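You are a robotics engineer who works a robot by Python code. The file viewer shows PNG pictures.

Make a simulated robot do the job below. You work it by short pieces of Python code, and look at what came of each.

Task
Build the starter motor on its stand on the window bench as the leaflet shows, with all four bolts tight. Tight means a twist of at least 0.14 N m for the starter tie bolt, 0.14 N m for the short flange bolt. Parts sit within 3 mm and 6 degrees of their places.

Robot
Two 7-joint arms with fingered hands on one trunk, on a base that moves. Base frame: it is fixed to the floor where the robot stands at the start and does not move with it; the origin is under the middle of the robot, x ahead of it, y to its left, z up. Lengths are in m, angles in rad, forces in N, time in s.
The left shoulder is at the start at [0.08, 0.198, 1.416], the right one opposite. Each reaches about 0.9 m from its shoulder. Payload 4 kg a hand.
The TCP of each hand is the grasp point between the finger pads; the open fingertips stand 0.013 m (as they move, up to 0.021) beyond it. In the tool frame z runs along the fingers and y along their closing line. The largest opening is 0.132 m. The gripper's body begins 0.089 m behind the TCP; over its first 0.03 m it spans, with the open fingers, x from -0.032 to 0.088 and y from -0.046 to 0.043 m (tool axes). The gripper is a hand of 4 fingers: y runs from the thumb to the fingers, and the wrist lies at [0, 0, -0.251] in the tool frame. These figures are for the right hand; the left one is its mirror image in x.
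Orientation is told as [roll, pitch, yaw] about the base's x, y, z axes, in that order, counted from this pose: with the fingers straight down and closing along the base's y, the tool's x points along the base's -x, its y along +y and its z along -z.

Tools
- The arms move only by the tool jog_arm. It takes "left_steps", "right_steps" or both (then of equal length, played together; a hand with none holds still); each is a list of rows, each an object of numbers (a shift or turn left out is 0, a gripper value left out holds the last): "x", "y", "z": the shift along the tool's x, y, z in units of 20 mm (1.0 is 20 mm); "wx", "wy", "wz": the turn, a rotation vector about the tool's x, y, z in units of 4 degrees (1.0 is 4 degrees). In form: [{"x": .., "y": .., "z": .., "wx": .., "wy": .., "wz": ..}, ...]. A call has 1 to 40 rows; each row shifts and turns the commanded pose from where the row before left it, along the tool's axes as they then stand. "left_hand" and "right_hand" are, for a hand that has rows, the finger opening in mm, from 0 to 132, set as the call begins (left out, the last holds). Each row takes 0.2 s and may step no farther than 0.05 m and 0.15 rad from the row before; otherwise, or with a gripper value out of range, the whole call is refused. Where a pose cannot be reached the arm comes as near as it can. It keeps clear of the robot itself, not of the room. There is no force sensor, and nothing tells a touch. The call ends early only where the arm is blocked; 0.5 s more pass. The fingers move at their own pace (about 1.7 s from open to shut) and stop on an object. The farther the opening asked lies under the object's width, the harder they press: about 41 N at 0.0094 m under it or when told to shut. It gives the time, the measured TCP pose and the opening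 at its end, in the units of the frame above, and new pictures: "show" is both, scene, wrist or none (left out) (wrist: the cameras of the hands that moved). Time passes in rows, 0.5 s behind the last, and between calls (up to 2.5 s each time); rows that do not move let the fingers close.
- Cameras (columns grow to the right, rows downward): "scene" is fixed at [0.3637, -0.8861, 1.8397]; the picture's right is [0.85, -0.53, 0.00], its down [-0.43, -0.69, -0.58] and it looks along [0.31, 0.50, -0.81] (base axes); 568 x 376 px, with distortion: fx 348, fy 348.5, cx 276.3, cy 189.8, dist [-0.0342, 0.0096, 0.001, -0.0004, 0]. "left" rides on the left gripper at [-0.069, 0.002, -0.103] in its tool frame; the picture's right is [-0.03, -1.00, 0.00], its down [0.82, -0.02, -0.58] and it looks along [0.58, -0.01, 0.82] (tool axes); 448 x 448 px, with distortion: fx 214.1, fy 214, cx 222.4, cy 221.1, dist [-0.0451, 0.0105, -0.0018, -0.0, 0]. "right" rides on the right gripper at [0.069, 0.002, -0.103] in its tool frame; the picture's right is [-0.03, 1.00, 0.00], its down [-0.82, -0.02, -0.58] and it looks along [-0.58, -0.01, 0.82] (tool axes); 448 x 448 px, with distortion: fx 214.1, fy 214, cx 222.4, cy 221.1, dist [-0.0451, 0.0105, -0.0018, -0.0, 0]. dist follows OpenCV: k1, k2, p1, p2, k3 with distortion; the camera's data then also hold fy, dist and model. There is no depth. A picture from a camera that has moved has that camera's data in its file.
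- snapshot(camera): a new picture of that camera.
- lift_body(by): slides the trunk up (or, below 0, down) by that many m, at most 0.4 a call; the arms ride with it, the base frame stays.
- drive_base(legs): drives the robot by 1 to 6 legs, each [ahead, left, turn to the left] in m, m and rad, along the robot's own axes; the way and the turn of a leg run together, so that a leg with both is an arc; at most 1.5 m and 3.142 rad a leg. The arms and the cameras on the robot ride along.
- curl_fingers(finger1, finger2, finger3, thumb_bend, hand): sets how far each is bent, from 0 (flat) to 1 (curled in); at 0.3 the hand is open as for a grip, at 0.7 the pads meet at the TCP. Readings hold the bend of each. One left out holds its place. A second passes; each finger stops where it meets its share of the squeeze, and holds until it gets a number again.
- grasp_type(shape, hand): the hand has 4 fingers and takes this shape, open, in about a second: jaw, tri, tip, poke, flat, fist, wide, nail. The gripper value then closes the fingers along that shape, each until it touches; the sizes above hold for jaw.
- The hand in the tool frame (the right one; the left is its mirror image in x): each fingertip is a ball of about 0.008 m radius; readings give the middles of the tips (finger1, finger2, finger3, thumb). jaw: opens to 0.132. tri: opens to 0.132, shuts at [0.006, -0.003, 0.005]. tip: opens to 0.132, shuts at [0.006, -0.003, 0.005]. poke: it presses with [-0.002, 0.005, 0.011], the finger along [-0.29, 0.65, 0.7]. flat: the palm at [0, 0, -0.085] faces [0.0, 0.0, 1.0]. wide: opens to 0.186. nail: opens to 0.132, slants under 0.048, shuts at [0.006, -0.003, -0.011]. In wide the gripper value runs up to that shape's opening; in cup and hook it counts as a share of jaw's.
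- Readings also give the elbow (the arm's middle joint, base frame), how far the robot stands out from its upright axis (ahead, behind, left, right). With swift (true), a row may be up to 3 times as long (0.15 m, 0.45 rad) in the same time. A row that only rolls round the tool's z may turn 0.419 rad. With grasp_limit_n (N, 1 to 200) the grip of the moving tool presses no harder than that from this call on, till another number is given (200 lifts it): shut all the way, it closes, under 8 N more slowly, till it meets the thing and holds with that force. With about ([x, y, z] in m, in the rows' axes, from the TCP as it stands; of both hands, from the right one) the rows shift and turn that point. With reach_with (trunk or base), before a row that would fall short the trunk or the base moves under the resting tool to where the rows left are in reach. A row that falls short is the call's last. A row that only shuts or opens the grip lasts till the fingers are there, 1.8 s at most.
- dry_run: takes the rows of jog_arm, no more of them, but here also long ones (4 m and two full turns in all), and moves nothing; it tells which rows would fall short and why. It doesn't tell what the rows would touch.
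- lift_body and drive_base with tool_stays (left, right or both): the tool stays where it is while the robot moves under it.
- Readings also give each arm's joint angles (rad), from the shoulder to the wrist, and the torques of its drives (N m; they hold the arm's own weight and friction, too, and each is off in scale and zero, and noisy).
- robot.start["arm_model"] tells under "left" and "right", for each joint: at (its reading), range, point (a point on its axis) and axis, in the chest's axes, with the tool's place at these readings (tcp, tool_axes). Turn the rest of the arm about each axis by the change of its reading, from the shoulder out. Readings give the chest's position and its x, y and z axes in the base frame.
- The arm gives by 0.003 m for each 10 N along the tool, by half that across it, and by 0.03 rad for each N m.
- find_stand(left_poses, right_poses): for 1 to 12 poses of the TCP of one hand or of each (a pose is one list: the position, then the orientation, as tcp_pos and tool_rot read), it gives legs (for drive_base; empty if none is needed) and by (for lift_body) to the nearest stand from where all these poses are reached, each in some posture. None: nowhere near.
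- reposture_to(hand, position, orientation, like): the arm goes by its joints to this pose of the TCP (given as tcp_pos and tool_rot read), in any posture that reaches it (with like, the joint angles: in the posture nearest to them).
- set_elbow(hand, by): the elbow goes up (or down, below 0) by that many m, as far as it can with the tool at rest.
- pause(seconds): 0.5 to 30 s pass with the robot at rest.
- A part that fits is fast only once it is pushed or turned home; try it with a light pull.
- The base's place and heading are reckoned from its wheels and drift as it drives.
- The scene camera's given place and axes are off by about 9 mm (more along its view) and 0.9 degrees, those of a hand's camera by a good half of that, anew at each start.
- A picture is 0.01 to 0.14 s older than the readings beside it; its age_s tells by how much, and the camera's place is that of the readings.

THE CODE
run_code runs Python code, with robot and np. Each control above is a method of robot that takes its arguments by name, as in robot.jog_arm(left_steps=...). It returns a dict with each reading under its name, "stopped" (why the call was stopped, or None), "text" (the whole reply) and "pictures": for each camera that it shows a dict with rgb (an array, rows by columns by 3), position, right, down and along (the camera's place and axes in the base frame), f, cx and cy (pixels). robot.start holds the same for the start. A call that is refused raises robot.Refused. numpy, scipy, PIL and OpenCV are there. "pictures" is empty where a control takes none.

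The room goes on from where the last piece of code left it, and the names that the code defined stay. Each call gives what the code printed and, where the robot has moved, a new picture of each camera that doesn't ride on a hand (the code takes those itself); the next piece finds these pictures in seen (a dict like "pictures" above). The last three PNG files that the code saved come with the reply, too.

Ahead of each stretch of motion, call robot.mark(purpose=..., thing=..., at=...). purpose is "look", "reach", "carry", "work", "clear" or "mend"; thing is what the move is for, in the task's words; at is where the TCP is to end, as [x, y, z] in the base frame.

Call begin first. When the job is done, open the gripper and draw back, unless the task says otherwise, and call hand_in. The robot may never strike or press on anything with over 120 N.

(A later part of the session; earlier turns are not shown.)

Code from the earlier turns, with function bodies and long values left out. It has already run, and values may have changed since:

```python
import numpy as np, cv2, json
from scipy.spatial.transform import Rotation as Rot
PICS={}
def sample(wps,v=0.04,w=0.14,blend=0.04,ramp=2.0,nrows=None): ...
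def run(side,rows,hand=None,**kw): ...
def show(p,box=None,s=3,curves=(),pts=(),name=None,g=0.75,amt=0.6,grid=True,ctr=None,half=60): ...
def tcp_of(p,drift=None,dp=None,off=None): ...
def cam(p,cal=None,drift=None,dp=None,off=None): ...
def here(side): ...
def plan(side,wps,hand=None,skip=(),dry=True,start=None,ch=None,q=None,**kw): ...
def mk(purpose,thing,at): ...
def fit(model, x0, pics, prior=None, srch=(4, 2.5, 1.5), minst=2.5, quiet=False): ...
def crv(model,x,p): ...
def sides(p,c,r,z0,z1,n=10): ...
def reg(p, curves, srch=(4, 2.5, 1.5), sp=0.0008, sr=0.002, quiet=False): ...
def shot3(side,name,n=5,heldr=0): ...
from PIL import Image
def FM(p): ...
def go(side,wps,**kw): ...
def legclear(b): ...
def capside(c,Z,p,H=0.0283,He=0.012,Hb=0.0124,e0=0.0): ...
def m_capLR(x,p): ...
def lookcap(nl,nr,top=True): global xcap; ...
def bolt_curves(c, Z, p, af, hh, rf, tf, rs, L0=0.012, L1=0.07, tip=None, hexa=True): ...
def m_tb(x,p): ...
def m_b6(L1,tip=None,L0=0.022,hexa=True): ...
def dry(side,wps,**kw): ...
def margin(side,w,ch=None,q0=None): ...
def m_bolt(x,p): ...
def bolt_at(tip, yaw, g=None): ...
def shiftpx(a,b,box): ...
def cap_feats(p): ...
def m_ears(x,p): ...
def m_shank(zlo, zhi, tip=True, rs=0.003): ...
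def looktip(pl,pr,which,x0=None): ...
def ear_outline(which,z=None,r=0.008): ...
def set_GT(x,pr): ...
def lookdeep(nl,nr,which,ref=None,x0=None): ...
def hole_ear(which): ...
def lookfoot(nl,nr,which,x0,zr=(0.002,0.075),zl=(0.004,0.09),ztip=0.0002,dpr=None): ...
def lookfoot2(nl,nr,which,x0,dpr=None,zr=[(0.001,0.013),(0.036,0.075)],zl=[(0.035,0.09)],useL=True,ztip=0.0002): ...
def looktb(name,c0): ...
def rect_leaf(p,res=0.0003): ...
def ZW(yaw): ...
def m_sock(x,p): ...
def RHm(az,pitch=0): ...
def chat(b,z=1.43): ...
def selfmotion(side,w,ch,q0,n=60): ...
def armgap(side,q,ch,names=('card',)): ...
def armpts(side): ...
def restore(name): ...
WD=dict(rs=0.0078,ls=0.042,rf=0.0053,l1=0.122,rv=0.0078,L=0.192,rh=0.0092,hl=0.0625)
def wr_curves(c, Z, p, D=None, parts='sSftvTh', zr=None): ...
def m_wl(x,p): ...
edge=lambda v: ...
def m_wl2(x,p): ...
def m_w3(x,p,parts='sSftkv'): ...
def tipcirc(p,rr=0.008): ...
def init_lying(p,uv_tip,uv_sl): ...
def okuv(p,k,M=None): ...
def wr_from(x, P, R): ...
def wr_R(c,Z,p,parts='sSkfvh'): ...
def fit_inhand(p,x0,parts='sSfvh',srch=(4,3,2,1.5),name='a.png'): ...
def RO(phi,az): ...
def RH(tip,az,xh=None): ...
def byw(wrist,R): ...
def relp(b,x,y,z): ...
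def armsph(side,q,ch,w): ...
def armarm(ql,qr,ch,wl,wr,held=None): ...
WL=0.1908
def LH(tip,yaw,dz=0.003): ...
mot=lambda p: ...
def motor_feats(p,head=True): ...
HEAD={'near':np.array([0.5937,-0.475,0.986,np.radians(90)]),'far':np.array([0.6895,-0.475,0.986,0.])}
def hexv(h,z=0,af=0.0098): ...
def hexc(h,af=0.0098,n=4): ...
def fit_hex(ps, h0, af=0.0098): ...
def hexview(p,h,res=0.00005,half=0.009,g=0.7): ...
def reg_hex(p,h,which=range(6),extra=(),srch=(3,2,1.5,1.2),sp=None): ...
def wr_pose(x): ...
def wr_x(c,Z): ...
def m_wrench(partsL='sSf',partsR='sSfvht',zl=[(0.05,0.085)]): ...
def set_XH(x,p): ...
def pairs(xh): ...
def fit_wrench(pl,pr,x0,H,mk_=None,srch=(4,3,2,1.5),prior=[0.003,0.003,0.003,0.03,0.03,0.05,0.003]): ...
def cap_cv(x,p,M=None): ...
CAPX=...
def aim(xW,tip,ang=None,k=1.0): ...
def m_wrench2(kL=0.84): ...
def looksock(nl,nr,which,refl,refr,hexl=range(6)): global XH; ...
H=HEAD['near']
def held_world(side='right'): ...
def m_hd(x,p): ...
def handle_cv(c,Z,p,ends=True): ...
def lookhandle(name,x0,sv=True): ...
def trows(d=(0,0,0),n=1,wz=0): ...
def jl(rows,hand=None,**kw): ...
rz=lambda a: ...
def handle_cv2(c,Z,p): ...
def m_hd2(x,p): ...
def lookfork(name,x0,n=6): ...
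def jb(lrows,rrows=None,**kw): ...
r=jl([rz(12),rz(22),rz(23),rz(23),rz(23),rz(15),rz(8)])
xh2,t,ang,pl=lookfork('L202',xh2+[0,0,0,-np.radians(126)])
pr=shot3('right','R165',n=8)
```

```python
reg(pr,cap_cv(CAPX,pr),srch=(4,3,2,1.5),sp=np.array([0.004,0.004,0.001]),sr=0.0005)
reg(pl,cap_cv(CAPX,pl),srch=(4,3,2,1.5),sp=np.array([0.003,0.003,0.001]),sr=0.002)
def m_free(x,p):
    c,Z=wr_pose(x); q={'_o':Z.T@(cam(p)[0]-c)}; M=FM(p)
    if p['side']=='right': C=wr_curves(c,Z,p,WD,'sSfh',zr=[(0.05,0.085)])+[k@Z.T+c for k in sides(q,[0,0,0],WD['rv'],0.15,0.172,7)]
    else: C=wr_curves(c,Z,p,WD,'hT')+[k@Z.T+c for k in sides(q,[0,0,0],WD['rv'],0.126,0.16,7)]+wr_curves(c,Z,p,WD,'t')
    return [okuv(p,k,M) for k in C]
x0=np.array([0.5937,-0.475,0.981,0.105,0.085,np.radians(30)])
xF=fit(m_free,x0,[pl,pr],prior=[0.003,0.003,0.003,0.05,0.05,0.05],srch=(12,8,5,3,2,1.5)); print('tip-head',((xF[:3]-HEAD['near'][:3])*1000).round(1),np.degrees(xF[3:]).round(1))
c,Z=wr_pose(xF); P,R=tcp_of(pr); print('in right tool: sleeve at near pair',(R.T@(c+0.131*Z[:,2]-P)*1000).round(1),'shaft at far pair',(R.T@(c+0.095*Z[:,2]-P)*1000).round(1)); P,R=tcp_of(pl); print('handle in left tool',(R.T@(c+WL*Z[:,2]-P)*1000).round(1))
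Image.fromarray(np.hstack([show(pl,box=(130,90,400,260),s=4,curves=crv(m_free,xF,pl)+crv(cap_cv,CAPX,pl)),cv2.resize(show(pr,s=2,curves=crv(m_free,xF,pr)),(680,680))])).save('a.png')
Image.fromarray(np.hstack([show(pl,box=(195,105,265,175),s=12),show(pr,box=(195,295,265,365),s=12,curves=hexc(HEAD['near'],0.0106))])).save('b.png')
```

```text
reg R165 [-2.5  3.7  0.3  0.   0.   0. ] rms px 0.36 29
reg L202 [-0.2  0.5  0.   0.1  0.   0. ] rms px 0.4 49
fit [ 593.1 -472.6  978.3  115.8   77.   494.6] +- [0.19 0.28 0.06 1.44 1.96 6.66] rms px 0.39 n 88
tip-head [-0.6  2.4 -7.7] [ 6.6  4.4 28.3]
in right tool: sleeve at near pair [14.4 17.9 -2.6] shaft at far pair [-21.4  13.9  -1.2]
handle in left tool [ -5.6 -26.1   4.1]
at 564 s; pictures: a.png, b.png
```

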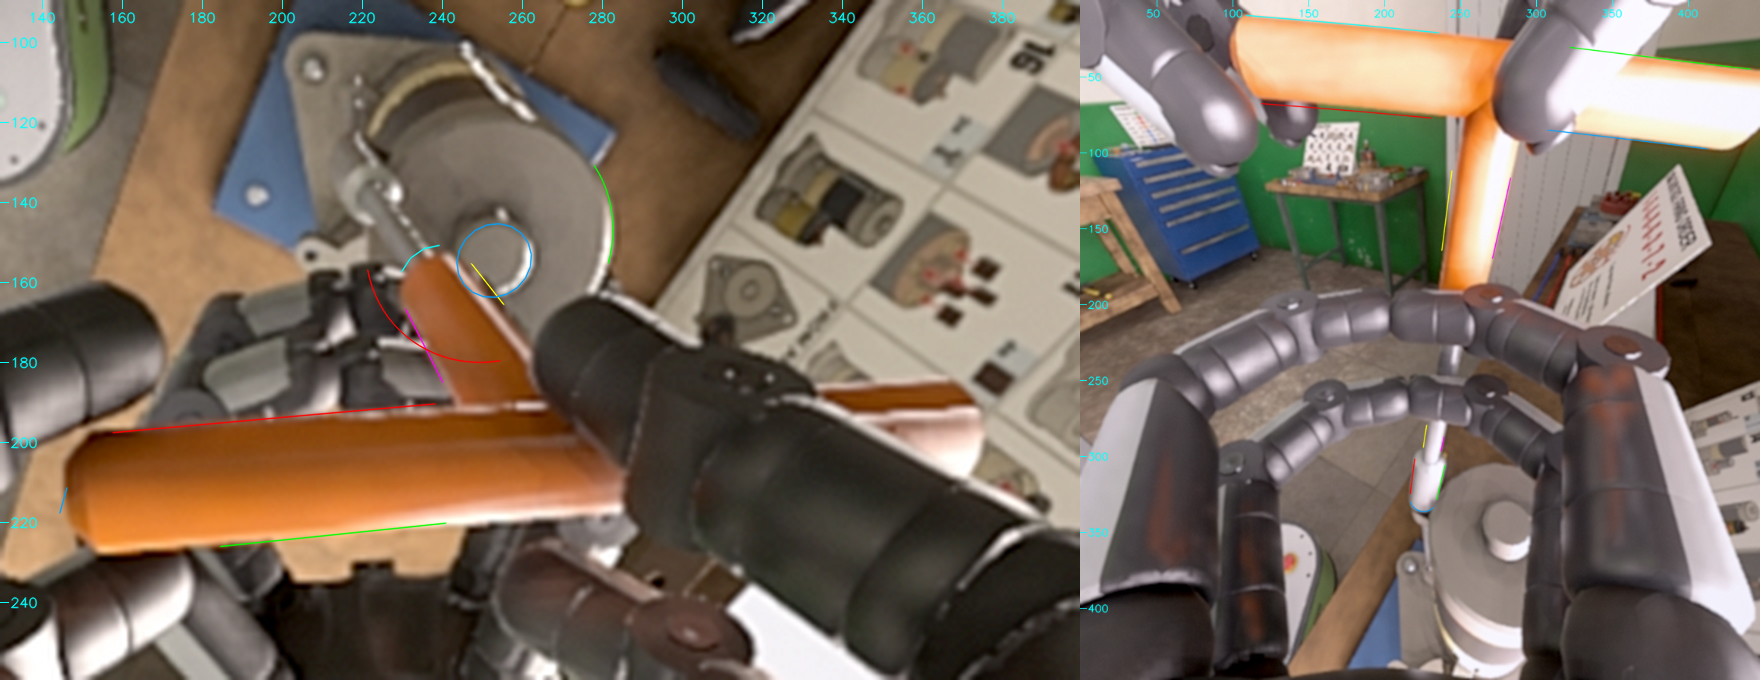

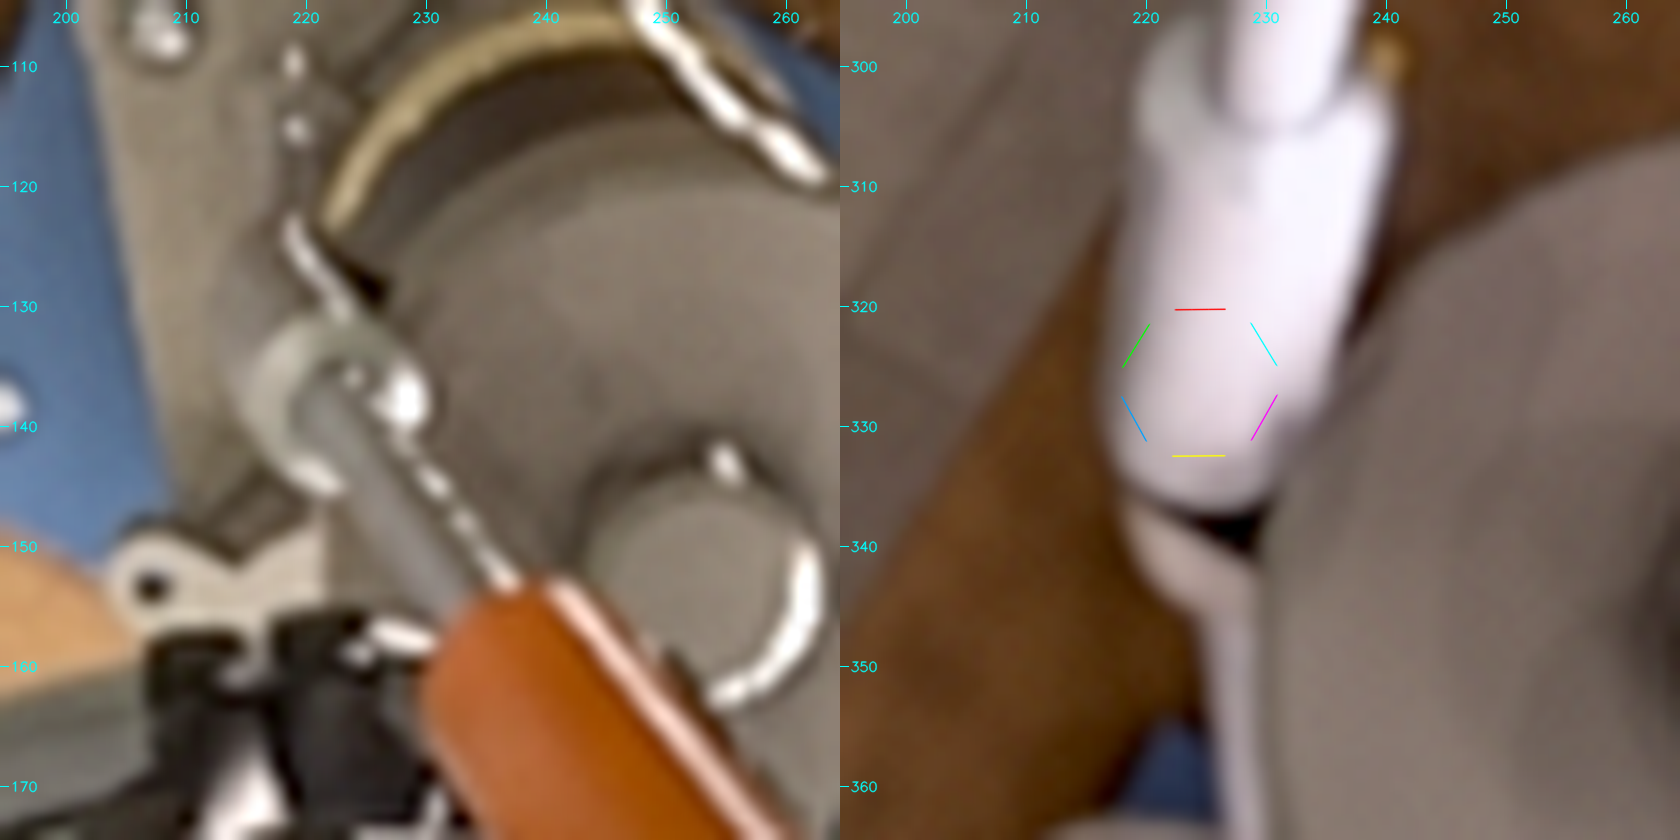

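```python
mk('mend','socket wrench',here('right')[0])
r=run('right',trows((0,0,-14),5)); print(r['left_joint torques'],r['right_joint torques'],r['right_fingertips'],r['t'])
```

```text
[0.23, 18.75, 13.33, 4.73, 0.0, -0.08, 0.1] [-0.42, 14.76, 10.99, 5.34, 1.11, 0.62, 0.07] [[0.0182, 0.004, -0.0128], [-0.0176, 0.005, -0.0101], [-0.0173, -0.007, -0.0109], [0.0176, -0.0098, -0.0119]] 565.5
at 566 s; pictures: scene
```

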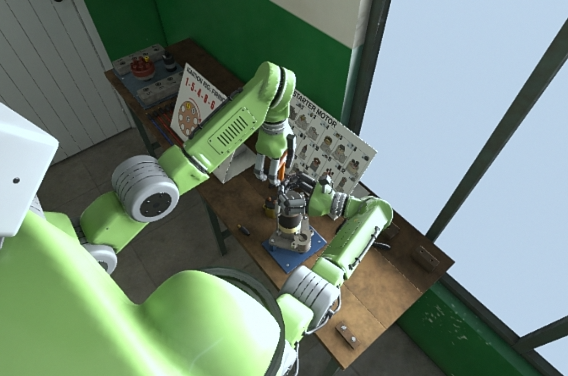

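```python
def lookfree(nl,nr,x0,H,dpr=None,srch=(10,7,5,3,2,1.5),regl=True,m=None):
    pl=shot3('left',nl,n=6); pr=shot3('right',nr,n=6); pr['dp']=(PICS['R158']['dp'] if dpr is None else dpr).copy(); m=m or m_free
    reg(pr,cap_cv(CAPX,pr),srch=(4,3,2,1.5),sp=np.array([0.004,0.004,0.001]),sr=0.0005,quiet=True)
    x=fit(m,x0,[pl,pr],prior=[0.001,0.001,0.003,0.05,0.05,0.08],srch=srch,quiet=True); c,Z=wr_pose(x); P,R=tcp_of(pr)
    print('tip-head',((x[:3]-H[:3])*1000).round(1),'lean',np.degrees(x[3:5]).round(1),'angle',np.degrees(x[5]).round(1),'| right: near',(R.T@(c+0.131*Z[:,2]-P)*1000).round(1),'far',(R.T@(c+0.095*Z[:,2]-P)*1000).round(1),end=' '); P,R=tcp_of(pl); print('| left',(R.T@(c+WL*Z[:,2]-P)*1000).round(1))
    Image.fromarray(np.hstack([show(pl,s=2,curves=crv(m,x,pl)),show(pr,s=2,curves=crv(m,x,pr))])).save('a.png'); return x,pl,pr
xF,pl,pr=lookfree('L203','R166',np.r_[0.5937,-0.475,0.979,xF[3]+0.01,xF[4]-0.02,xF[5]],HEAD['near'])
```

```text
tip-head [ 0.6  1.  -4.7] lean [7.7 3.9] angle 30.5 | right: near [16.4 19.4  2.9] far [-19.2  14.9   5. ] | left [ -2.4 -29.8   1.3]
at 566 s; pictures: a.png
```

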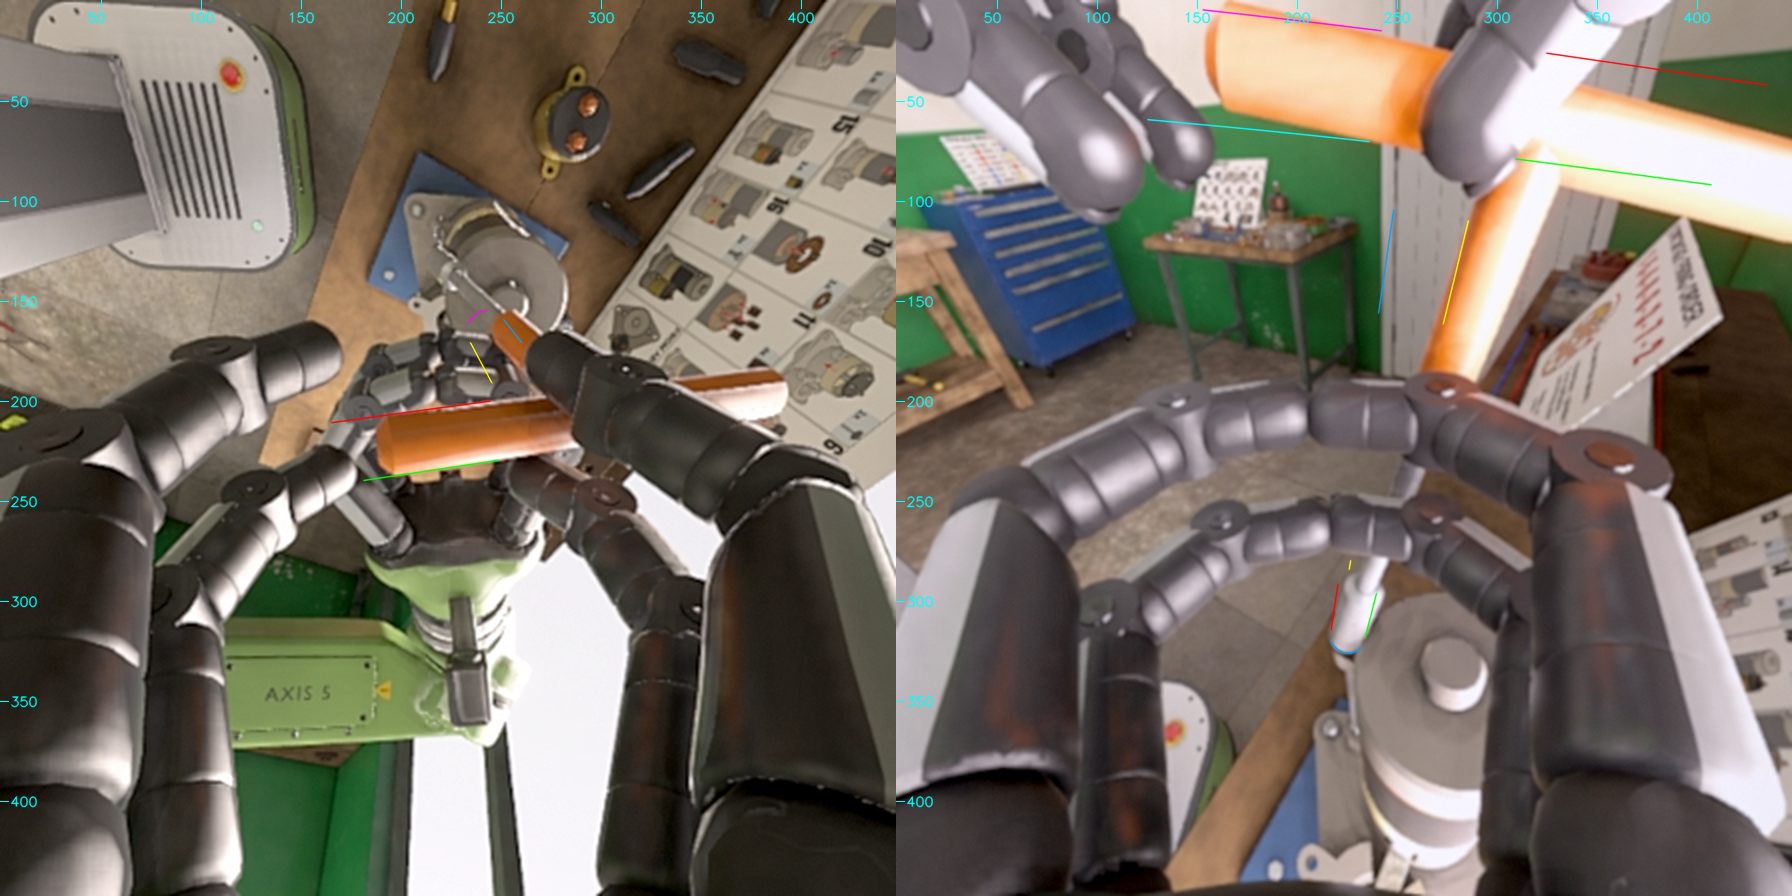

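```python
xF,pl,pr=lookfree('L204','R167',np.r_[0.5937,-0.475,0.981,0.225,0.115,xF[5]],HEAD['near'])
print(np.abs(PICS['R166']['rgb'].astype(float)-pr['rgb']).mean(), robot.snapshot(camera='scene')['t'] if 't' in robot.snapshot(camera='scene') else '')
Image.fromarray(np.hstack([show(pl,box=(195,105,265,175),s=12),show(pr,box=(195,280,265,350),s=12,curves=hexc(HEAD['near'],0.0106))])).save('b.png')
```

```text
tip-head [-0.5  1.5 -6.3] lean [13.1  5.4] angle 24.9 | right: near [12.7 30.3  0.7] far [-22.4  22.6   3.8] | left [ -0.2 -46.1   6.4]
0.6594570445365646
at 566 s; pictures: a.png, b.png
```

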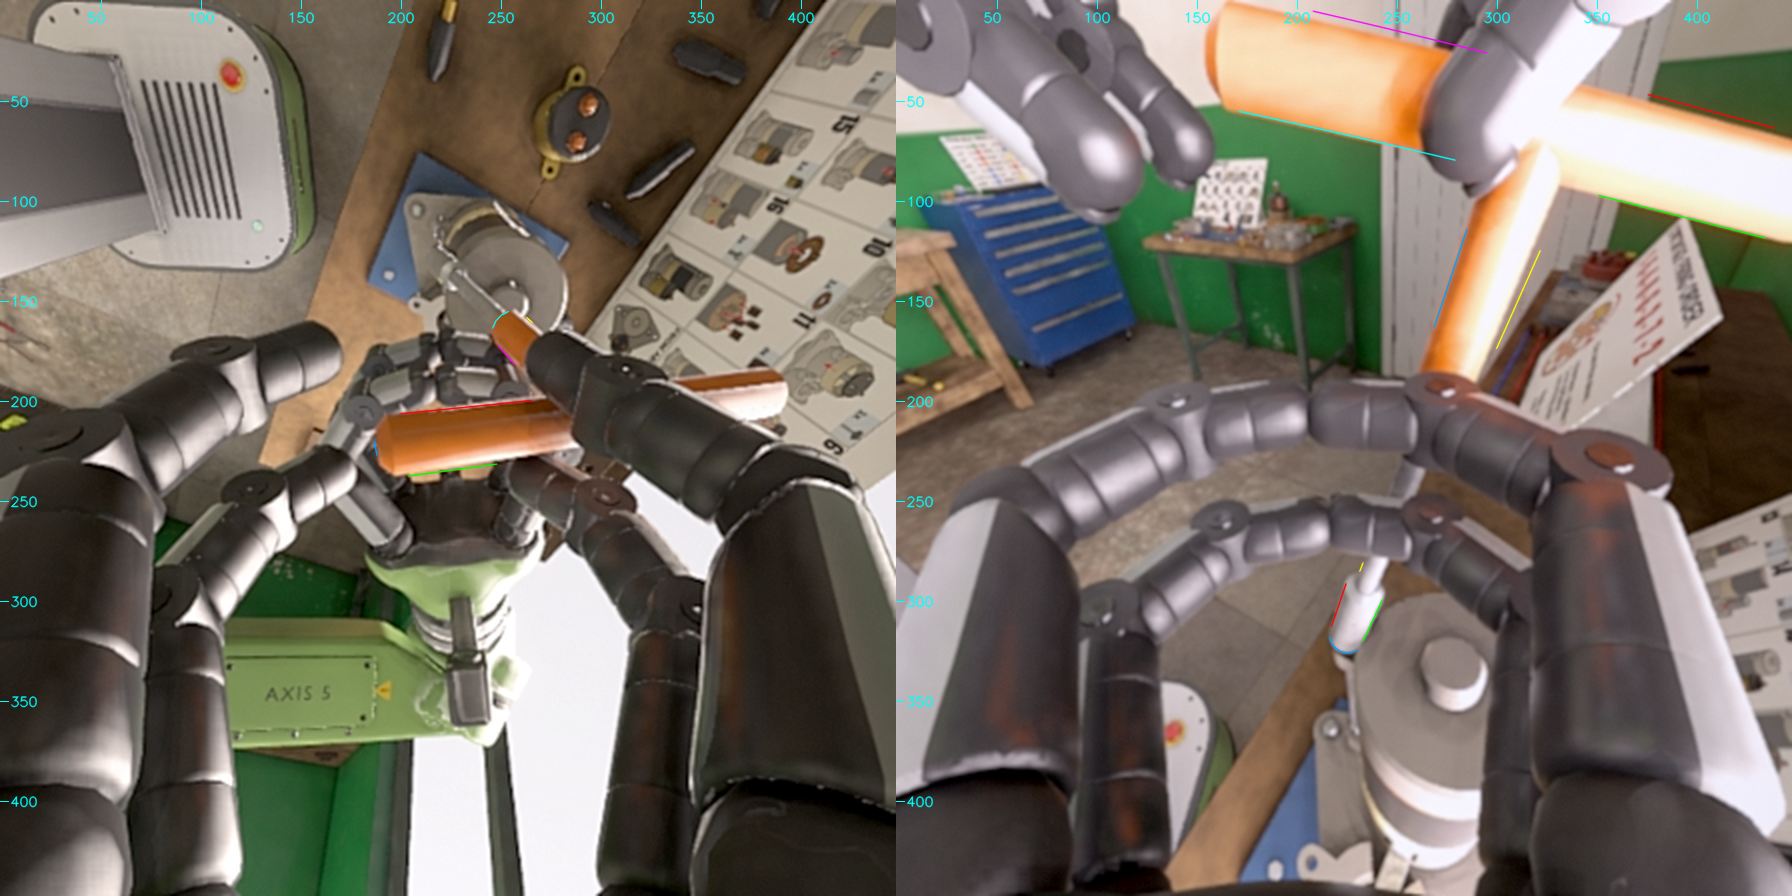

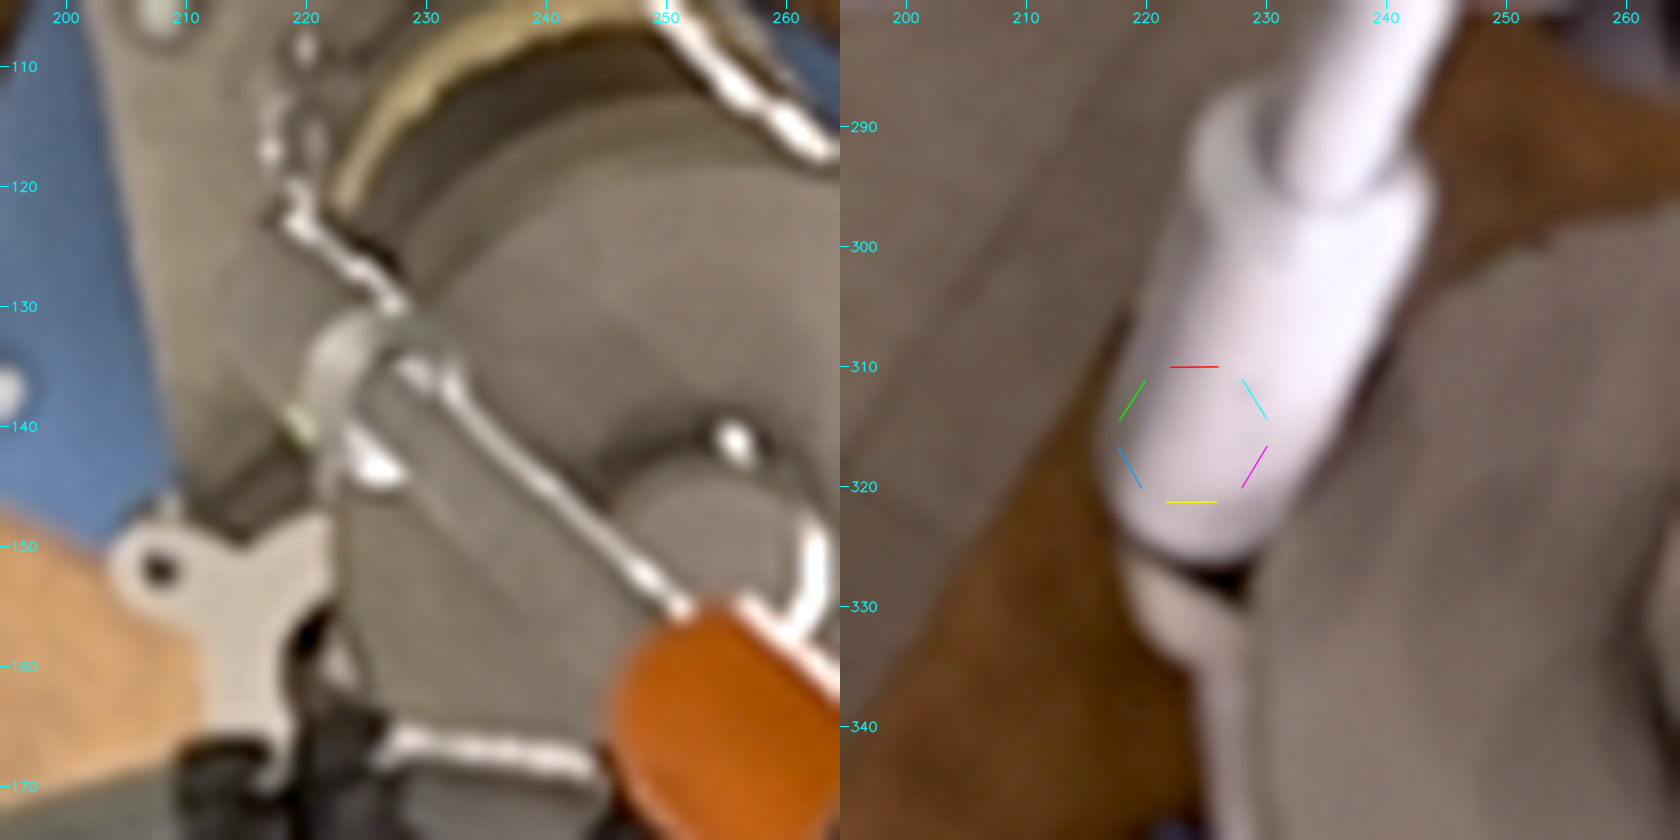

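```python
import inspect
x,pl,pr=lookfree('L205','R168',xF,HEAD['near'])
Image.fromarray(show(seen['scene'] if 'scene' in seen and 'name' in seen['scene'] else pl,s=2)).save('c.png')
sc=robot.snapshot(camera='scene')['pictures']['scene']
Image.fromarray(cv2.resize(sc['rgb'],None,fx=3,fy=3,interpolation=cv2.INTER_CUBIC)).save('c.png')
```

```text
tip-head [-0.5  1.7 -6.3] lean [13.1  5.3] angle 24.7 | right: near [12.6 30.3  0.7] far [-22.4  22.7   3.9] | left [ -0.1 -46.2   6.4]
at 566 s; pictures: a.png, c.png
```

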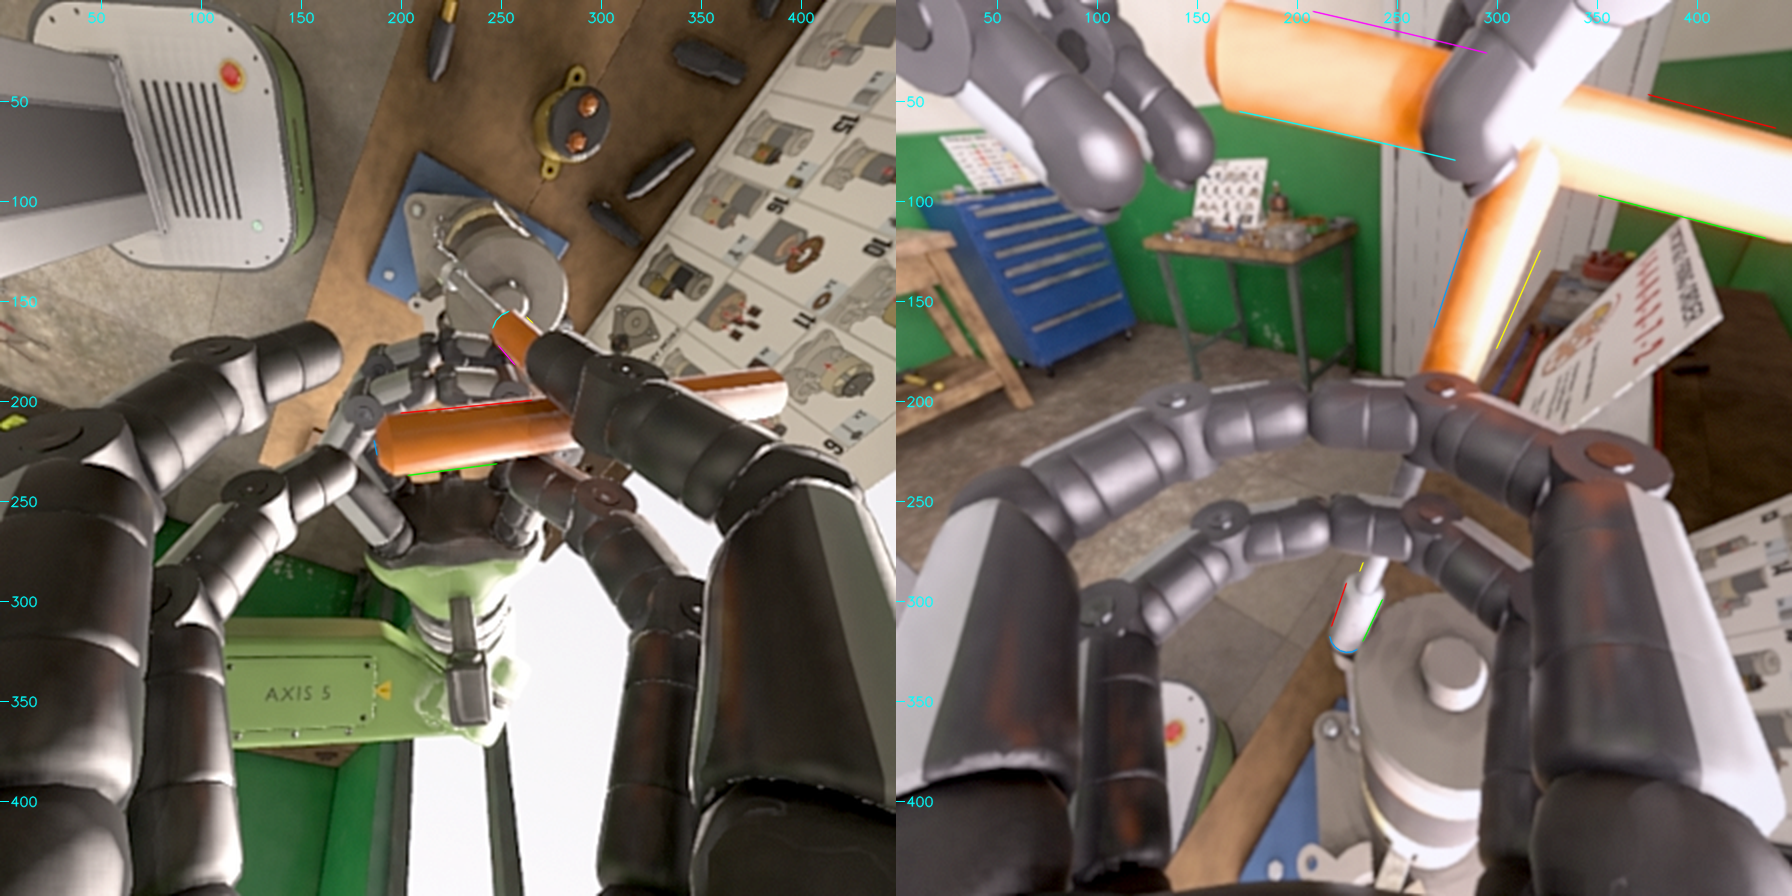

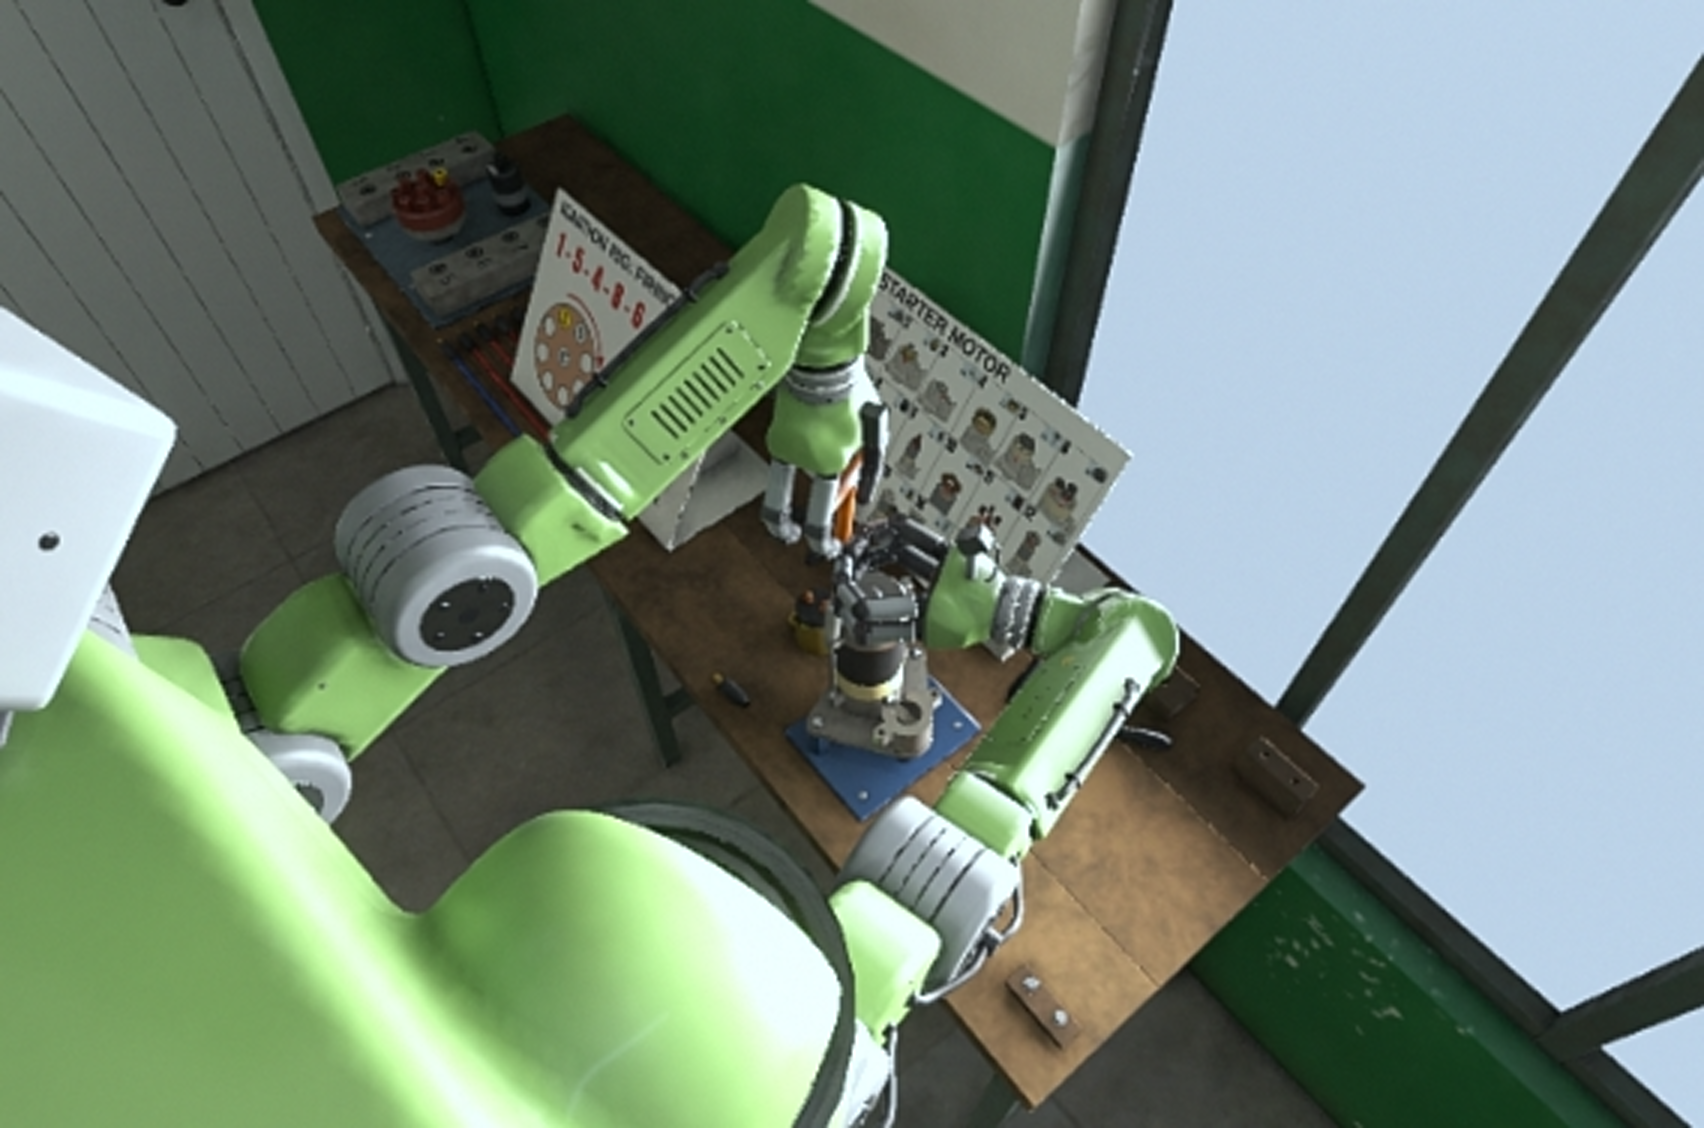

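```python
seenn=set()
for k,p in PICS.items():
    if 'tips' in p and p['tips'] is not None:
        t=np.array(p['tips'])
        if t.shape==(4,3) and t[:,2].mean()<0:
            key=int(round(np.abs(t[:,1]).mean()*500))
            if key not in seenn: seenn.add(key); print(k,(t[:,1]*1000).round(1),(t[:,2]*1000).round(1))
```

```text
L43 [ 26.2  25.6 -25.2 -26.3] [-11.  -11.1 -11.2 -10.6]
L46 [  4.5  18.2 -18.3  -8.1] [ -9.5 -11.3  -9.5 -10.2]
L51 [ 20.4  21.6 -20.8 -21.3] [-10.9 -11.2 -11.4 -10.3]
R32 [  2.8  15.7 -16.5  -8.1] [-10.1 -10.8 -11.1 -11.1]
L68 [ 18.9  20.4 -20.4 -19.9] [-10.9 -10.6 -11.  -11.1]
L69 [ 3.7  5.2 -5.  -6.1] [-12.2 -13.2 -12.  -12.5]
L73 [ 18.8  18.  -18.9 -18.4] [-10.5 -11.1 -11.4 -11.3]
L109 [ 13.4  13.9 -13.7 -13.8] [-10.4 -11.  -10.5 -10.4]
L115 [ 25.   25.2 -24.7 -24.3] [-12.1 -11.8 -11.2 -11.1]
R150 [ 16.6  15.9 -16.1 -16.9] [-10.5 -10.7 -11.  -11.5]
R165 [  2.2   5.   -7.  -10.1] [-14.5 -10.1 -10.9 -11. ]
at 566 s; pictures: none, as the robot has not moved
```

```python
xF=x.copy(); c,Z=wr_pose(xF); P0,R0=tcp_of(pr)   # right pose as registered
Ph,Rh=here('right'); print('reg-here',((P0-Ph)*1000).round(1))
def segd(p,a,b):
    t=np.clip((p-a)@(b-a)/((b-a)@(b-a)),0,1); return np.linalg.norm(p-a-t*(b-a))
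def wrench_gap(c,Z,P,R,op,nail=True):
    caps=[(c,c+Z[:,2]*WD['ls'],WD['rs']),(c,c+Z[:,2]*WD['l1'],WD['rf']),(c+Z[:,2]*(WD['l1']+0.004),c+Z[:,2]*WD['L'],WD['rv']),(c+Z[:,2]*WD['L']-Z[:,0]*0.055,c+Z[:,2]*WD['L']+Z[:,0]*0.055,WD['rh'])]
    g=1
    for sx in(-1,1):
        for s in(-1,1):
            t=np.array([sx*0.018,s*(op/2000+0.008-(0.003 if op==0 else 0)),-0.011 if nail else 0.005]); sl=np.radians(67 if nail else 43)
            k=t+0.0235*np.array([0,s*np.sin(sl),-np.cos(sl)]); k2=k+0.034*np.array([0,s*0.6,-0.8])
            for a,b,ra,rb in((t,k,.008,.010),(k,k2,.010,.012)):
                for f in np.linspace(0,1,8):
                    q=P+R@(a+(b-a)*f); g=min(g,min(segd(q,u,v)-r for u,v,r in caps)-(ra+(rb-ra)*f))
    return round(g*1000,1)
xa=Z[:,2]; za=R0[:,2]-xa*(R0[:,2]@xa); za/=np.linalg.norm(za); Rt=np.c_[xa,np.cross(za,xa),za]
Pt=c+xa*0.1135+za*0.0098
print('turn',np.degrees(Rot.from_matrix(R0.T@Rt).as_rotvec()).round(1),'shift',(R0.T@(Pt-P0)*1000).round(1))
w1=(P0-R0[:,2]*0.008,R0); w2=(Pt-za*0.023,Rt); w3=(Pt,Rt)
print('now',wrench_gap(c,Z,P0,R0,0))
for op in (0,20,36): print(op,[wrench_gap(c,Z,*q,op) for q in sample([w1,w2],v=0.004,ramp=0,blend=0.001)],wrench_gap(c,Z,*w1,op))
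print([wrench_gap(c,Z,*q,36) for q in sample([w2,w3],v=0.004,ramp=0,blend=0.001)])
dl=Ph-P0; RW=[(w[0]+dl,w[1]) for w in (w1,w2,w3)]
plan('right',RW,hand=36,blend=0.003,v=0.012)
```

```text
reg-here [0. 0. 0.]
turn [-0.5  4.9 12.2] shift [-3.6 26.8 12. ]
now 3.4
0 [np.float64(10.3), np.float64(9.6), np.float64(8.9), np.float64(8.1), np.float64(7.6), np.float64(8.0), np.float64(9.1)] 10.9
20 [np.float64(6.2), np.float64(5.6), np.float64(5.9), np.float64(7.1), np.float64(9.1), np.float64(11.6), np.float64(14.6)] 6.9
36 [np.float64(4.4), np.float64(5.5), np.float64(7.4), np.float64(10.0), np.float64(13.0), np.float64(16.3), np.float64(19.9)] 4.4
[np.float64(17.4), np.float64(15.2), np.float64(13.3), np.float64(11.9), np.float64(10.9), np.float64(10.4)]
right 7 rows; every row is in reach | close: {} of 6 | ik 0.0002 [ 0.13  0.38  0.56  0.37  2.35 -2.25  0.79]
at 566 s; pictures: scene
```

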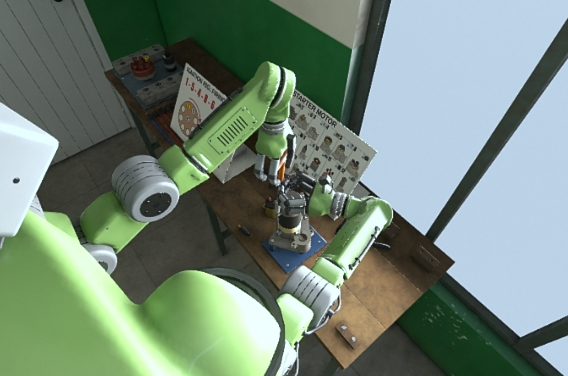

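```python
mk('mend','wrench',Pt)
r=go('right',[RW[0]],v=0.006,ramp=0,blend=0.001)
x,pl,pr=lookfree('L206','R169',xF,HEAD['near'],srch=(5,3,2,1.5))
if abs(x[3]-xF[3])<0.02 and abs(x[4]-xF[4])<0.02:
    r=go('right',[RW[1]],hand=36,v=0.010,w=0.07,blend=0.001,grasp_limit_n=10)
    x,pl,pr=lookfree('L207','R170',xF,HEAD['near'],srch=(5,3,2,1.5))
```

```text
right 2 rows; at [ 0.6026 -0.4895  1.0963] err mm [ 2.  -4.2  0.8] deg [0.01 0.01 0.06] grip 0.0 q [0.178, 0.213, 0.716, 0.518, 2.363, -2.363, 0.761] t 566.3
tip-head [-1.   1.9 -6.5] lean [13.1  5. ] angle 23.8 | right: near [11.4 29.8  9. ] far [-23.7  22.3  12.3] | left [  0.2 -45.2   6.5]
right 6 rows; at [ 0.6262 -0.4792  1.088 ] err mm [ 1.4 -4.5 -1.5] deg [-0.06  0.35  0.24] grip 0.0349 q [0.173, 0.431, 0.527, 0.332, 2.393, -2.339, 0.826] t 567.9
tip-head [-0.6  1.5 -7. ] lean [13.1  5.2] angle 24.4 | right: near [18.   0.9 13.2] far [-18.    1.1  13.2] | left [  0.2 -45.7   7.1]
at 568 s; pictures: scene, a.png
```

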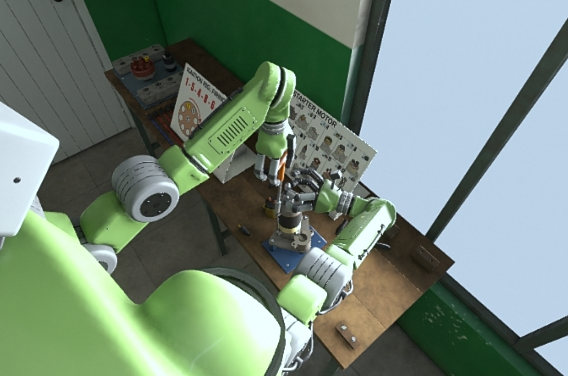

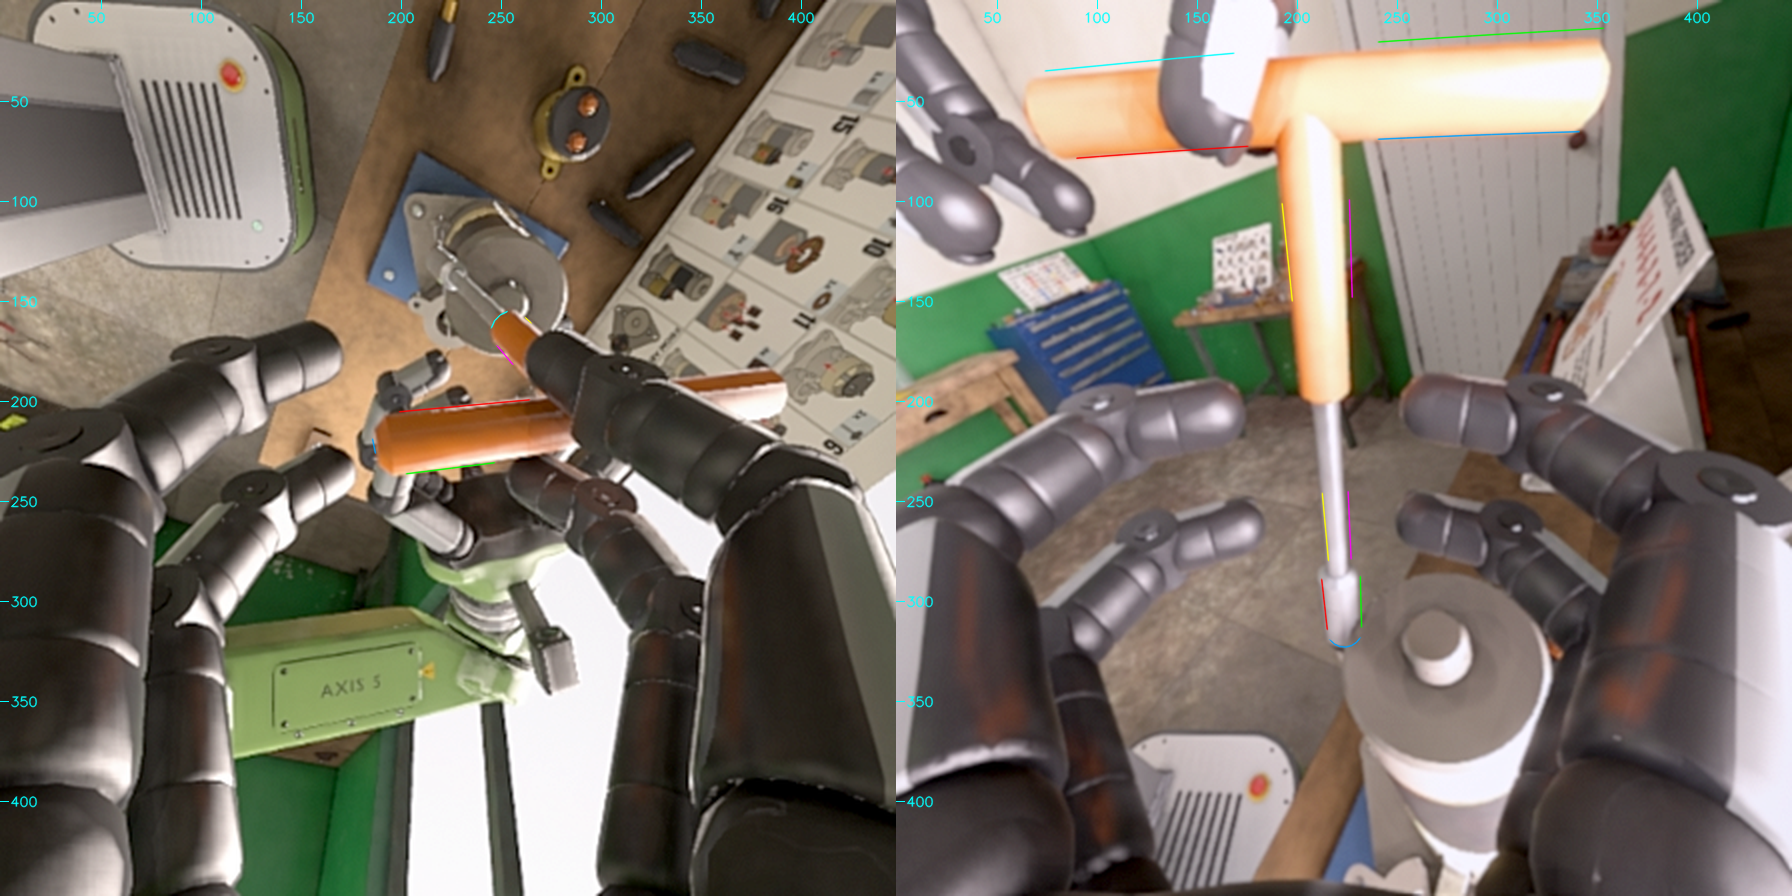

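```python
print(pr['dp'], PICS['R158']['dp'])
def m_r(x,p,parts='sSftkhT'):
    c,Z=wr_pose(x); q={'_o':Z.T@(cam(p)[0]-c)}; M=FM(p)
    C=wr_curves(c,Z,p,WD,parts,zr=[(0.05,0.115)])+[k@Z.T+c for k in sides(q,[0,0,0],WD['rv'],0.128,0.172,9)]
    return [okuv(p,k,M) for k in C]
xr=fit(m_r,x,[pr],prior=[0.004,0.004,0.004,0.05,0.05,0.08],srch=(8,6,4,3,2,1.5))
def intool(x,p):
    c,Z=wr_pose(x); P,R=tcp_of(p); a=R.T@Z[:,2]; o=R.T@(c-P)
    f=lambda X:o+a*(X-o[0])/a[0]
    print('tip-head',((x[:3]-H[:3])*1000).round(1),'lean',np.degrees(x[3:5]).round(1),'angle',np.degrees(x[5]).round(1),'near',(f(0.018)[1:]*1000).round(1),'far',(f(-0.018)[1:]*1000).round(1),'tcp at',round(-o[0]/a[0]*1000,1))
    return f(0.018),f(-0.018)
H=HEAD['near']; intool(xr,pr)
Image.fromarray(show(pr,box=(40,0,400,360),s=4,curves=crv(m_r,xr,pr),g=1.3)).save('a.png')
```

```text
[-0.0029  0.0033  0.0005 -0.      0.      0.    ] [-0.0024  0.0035  0.0003  0.      0.      0.    ]
fit [ 590.1 -470.8  979.4  218.6  104.8  491.8] +- [0.33 0.48 0.09 3.02 4.03 9.22] rms px 0.47 n 101
tip-head [-3.6  4.2 -6.6] lean [12.5  6. ] angle 28.2 near [-0.5 19.2] far [-0.2 18.6] tcp at 112.9
at 568 s; pictures: a.png
```

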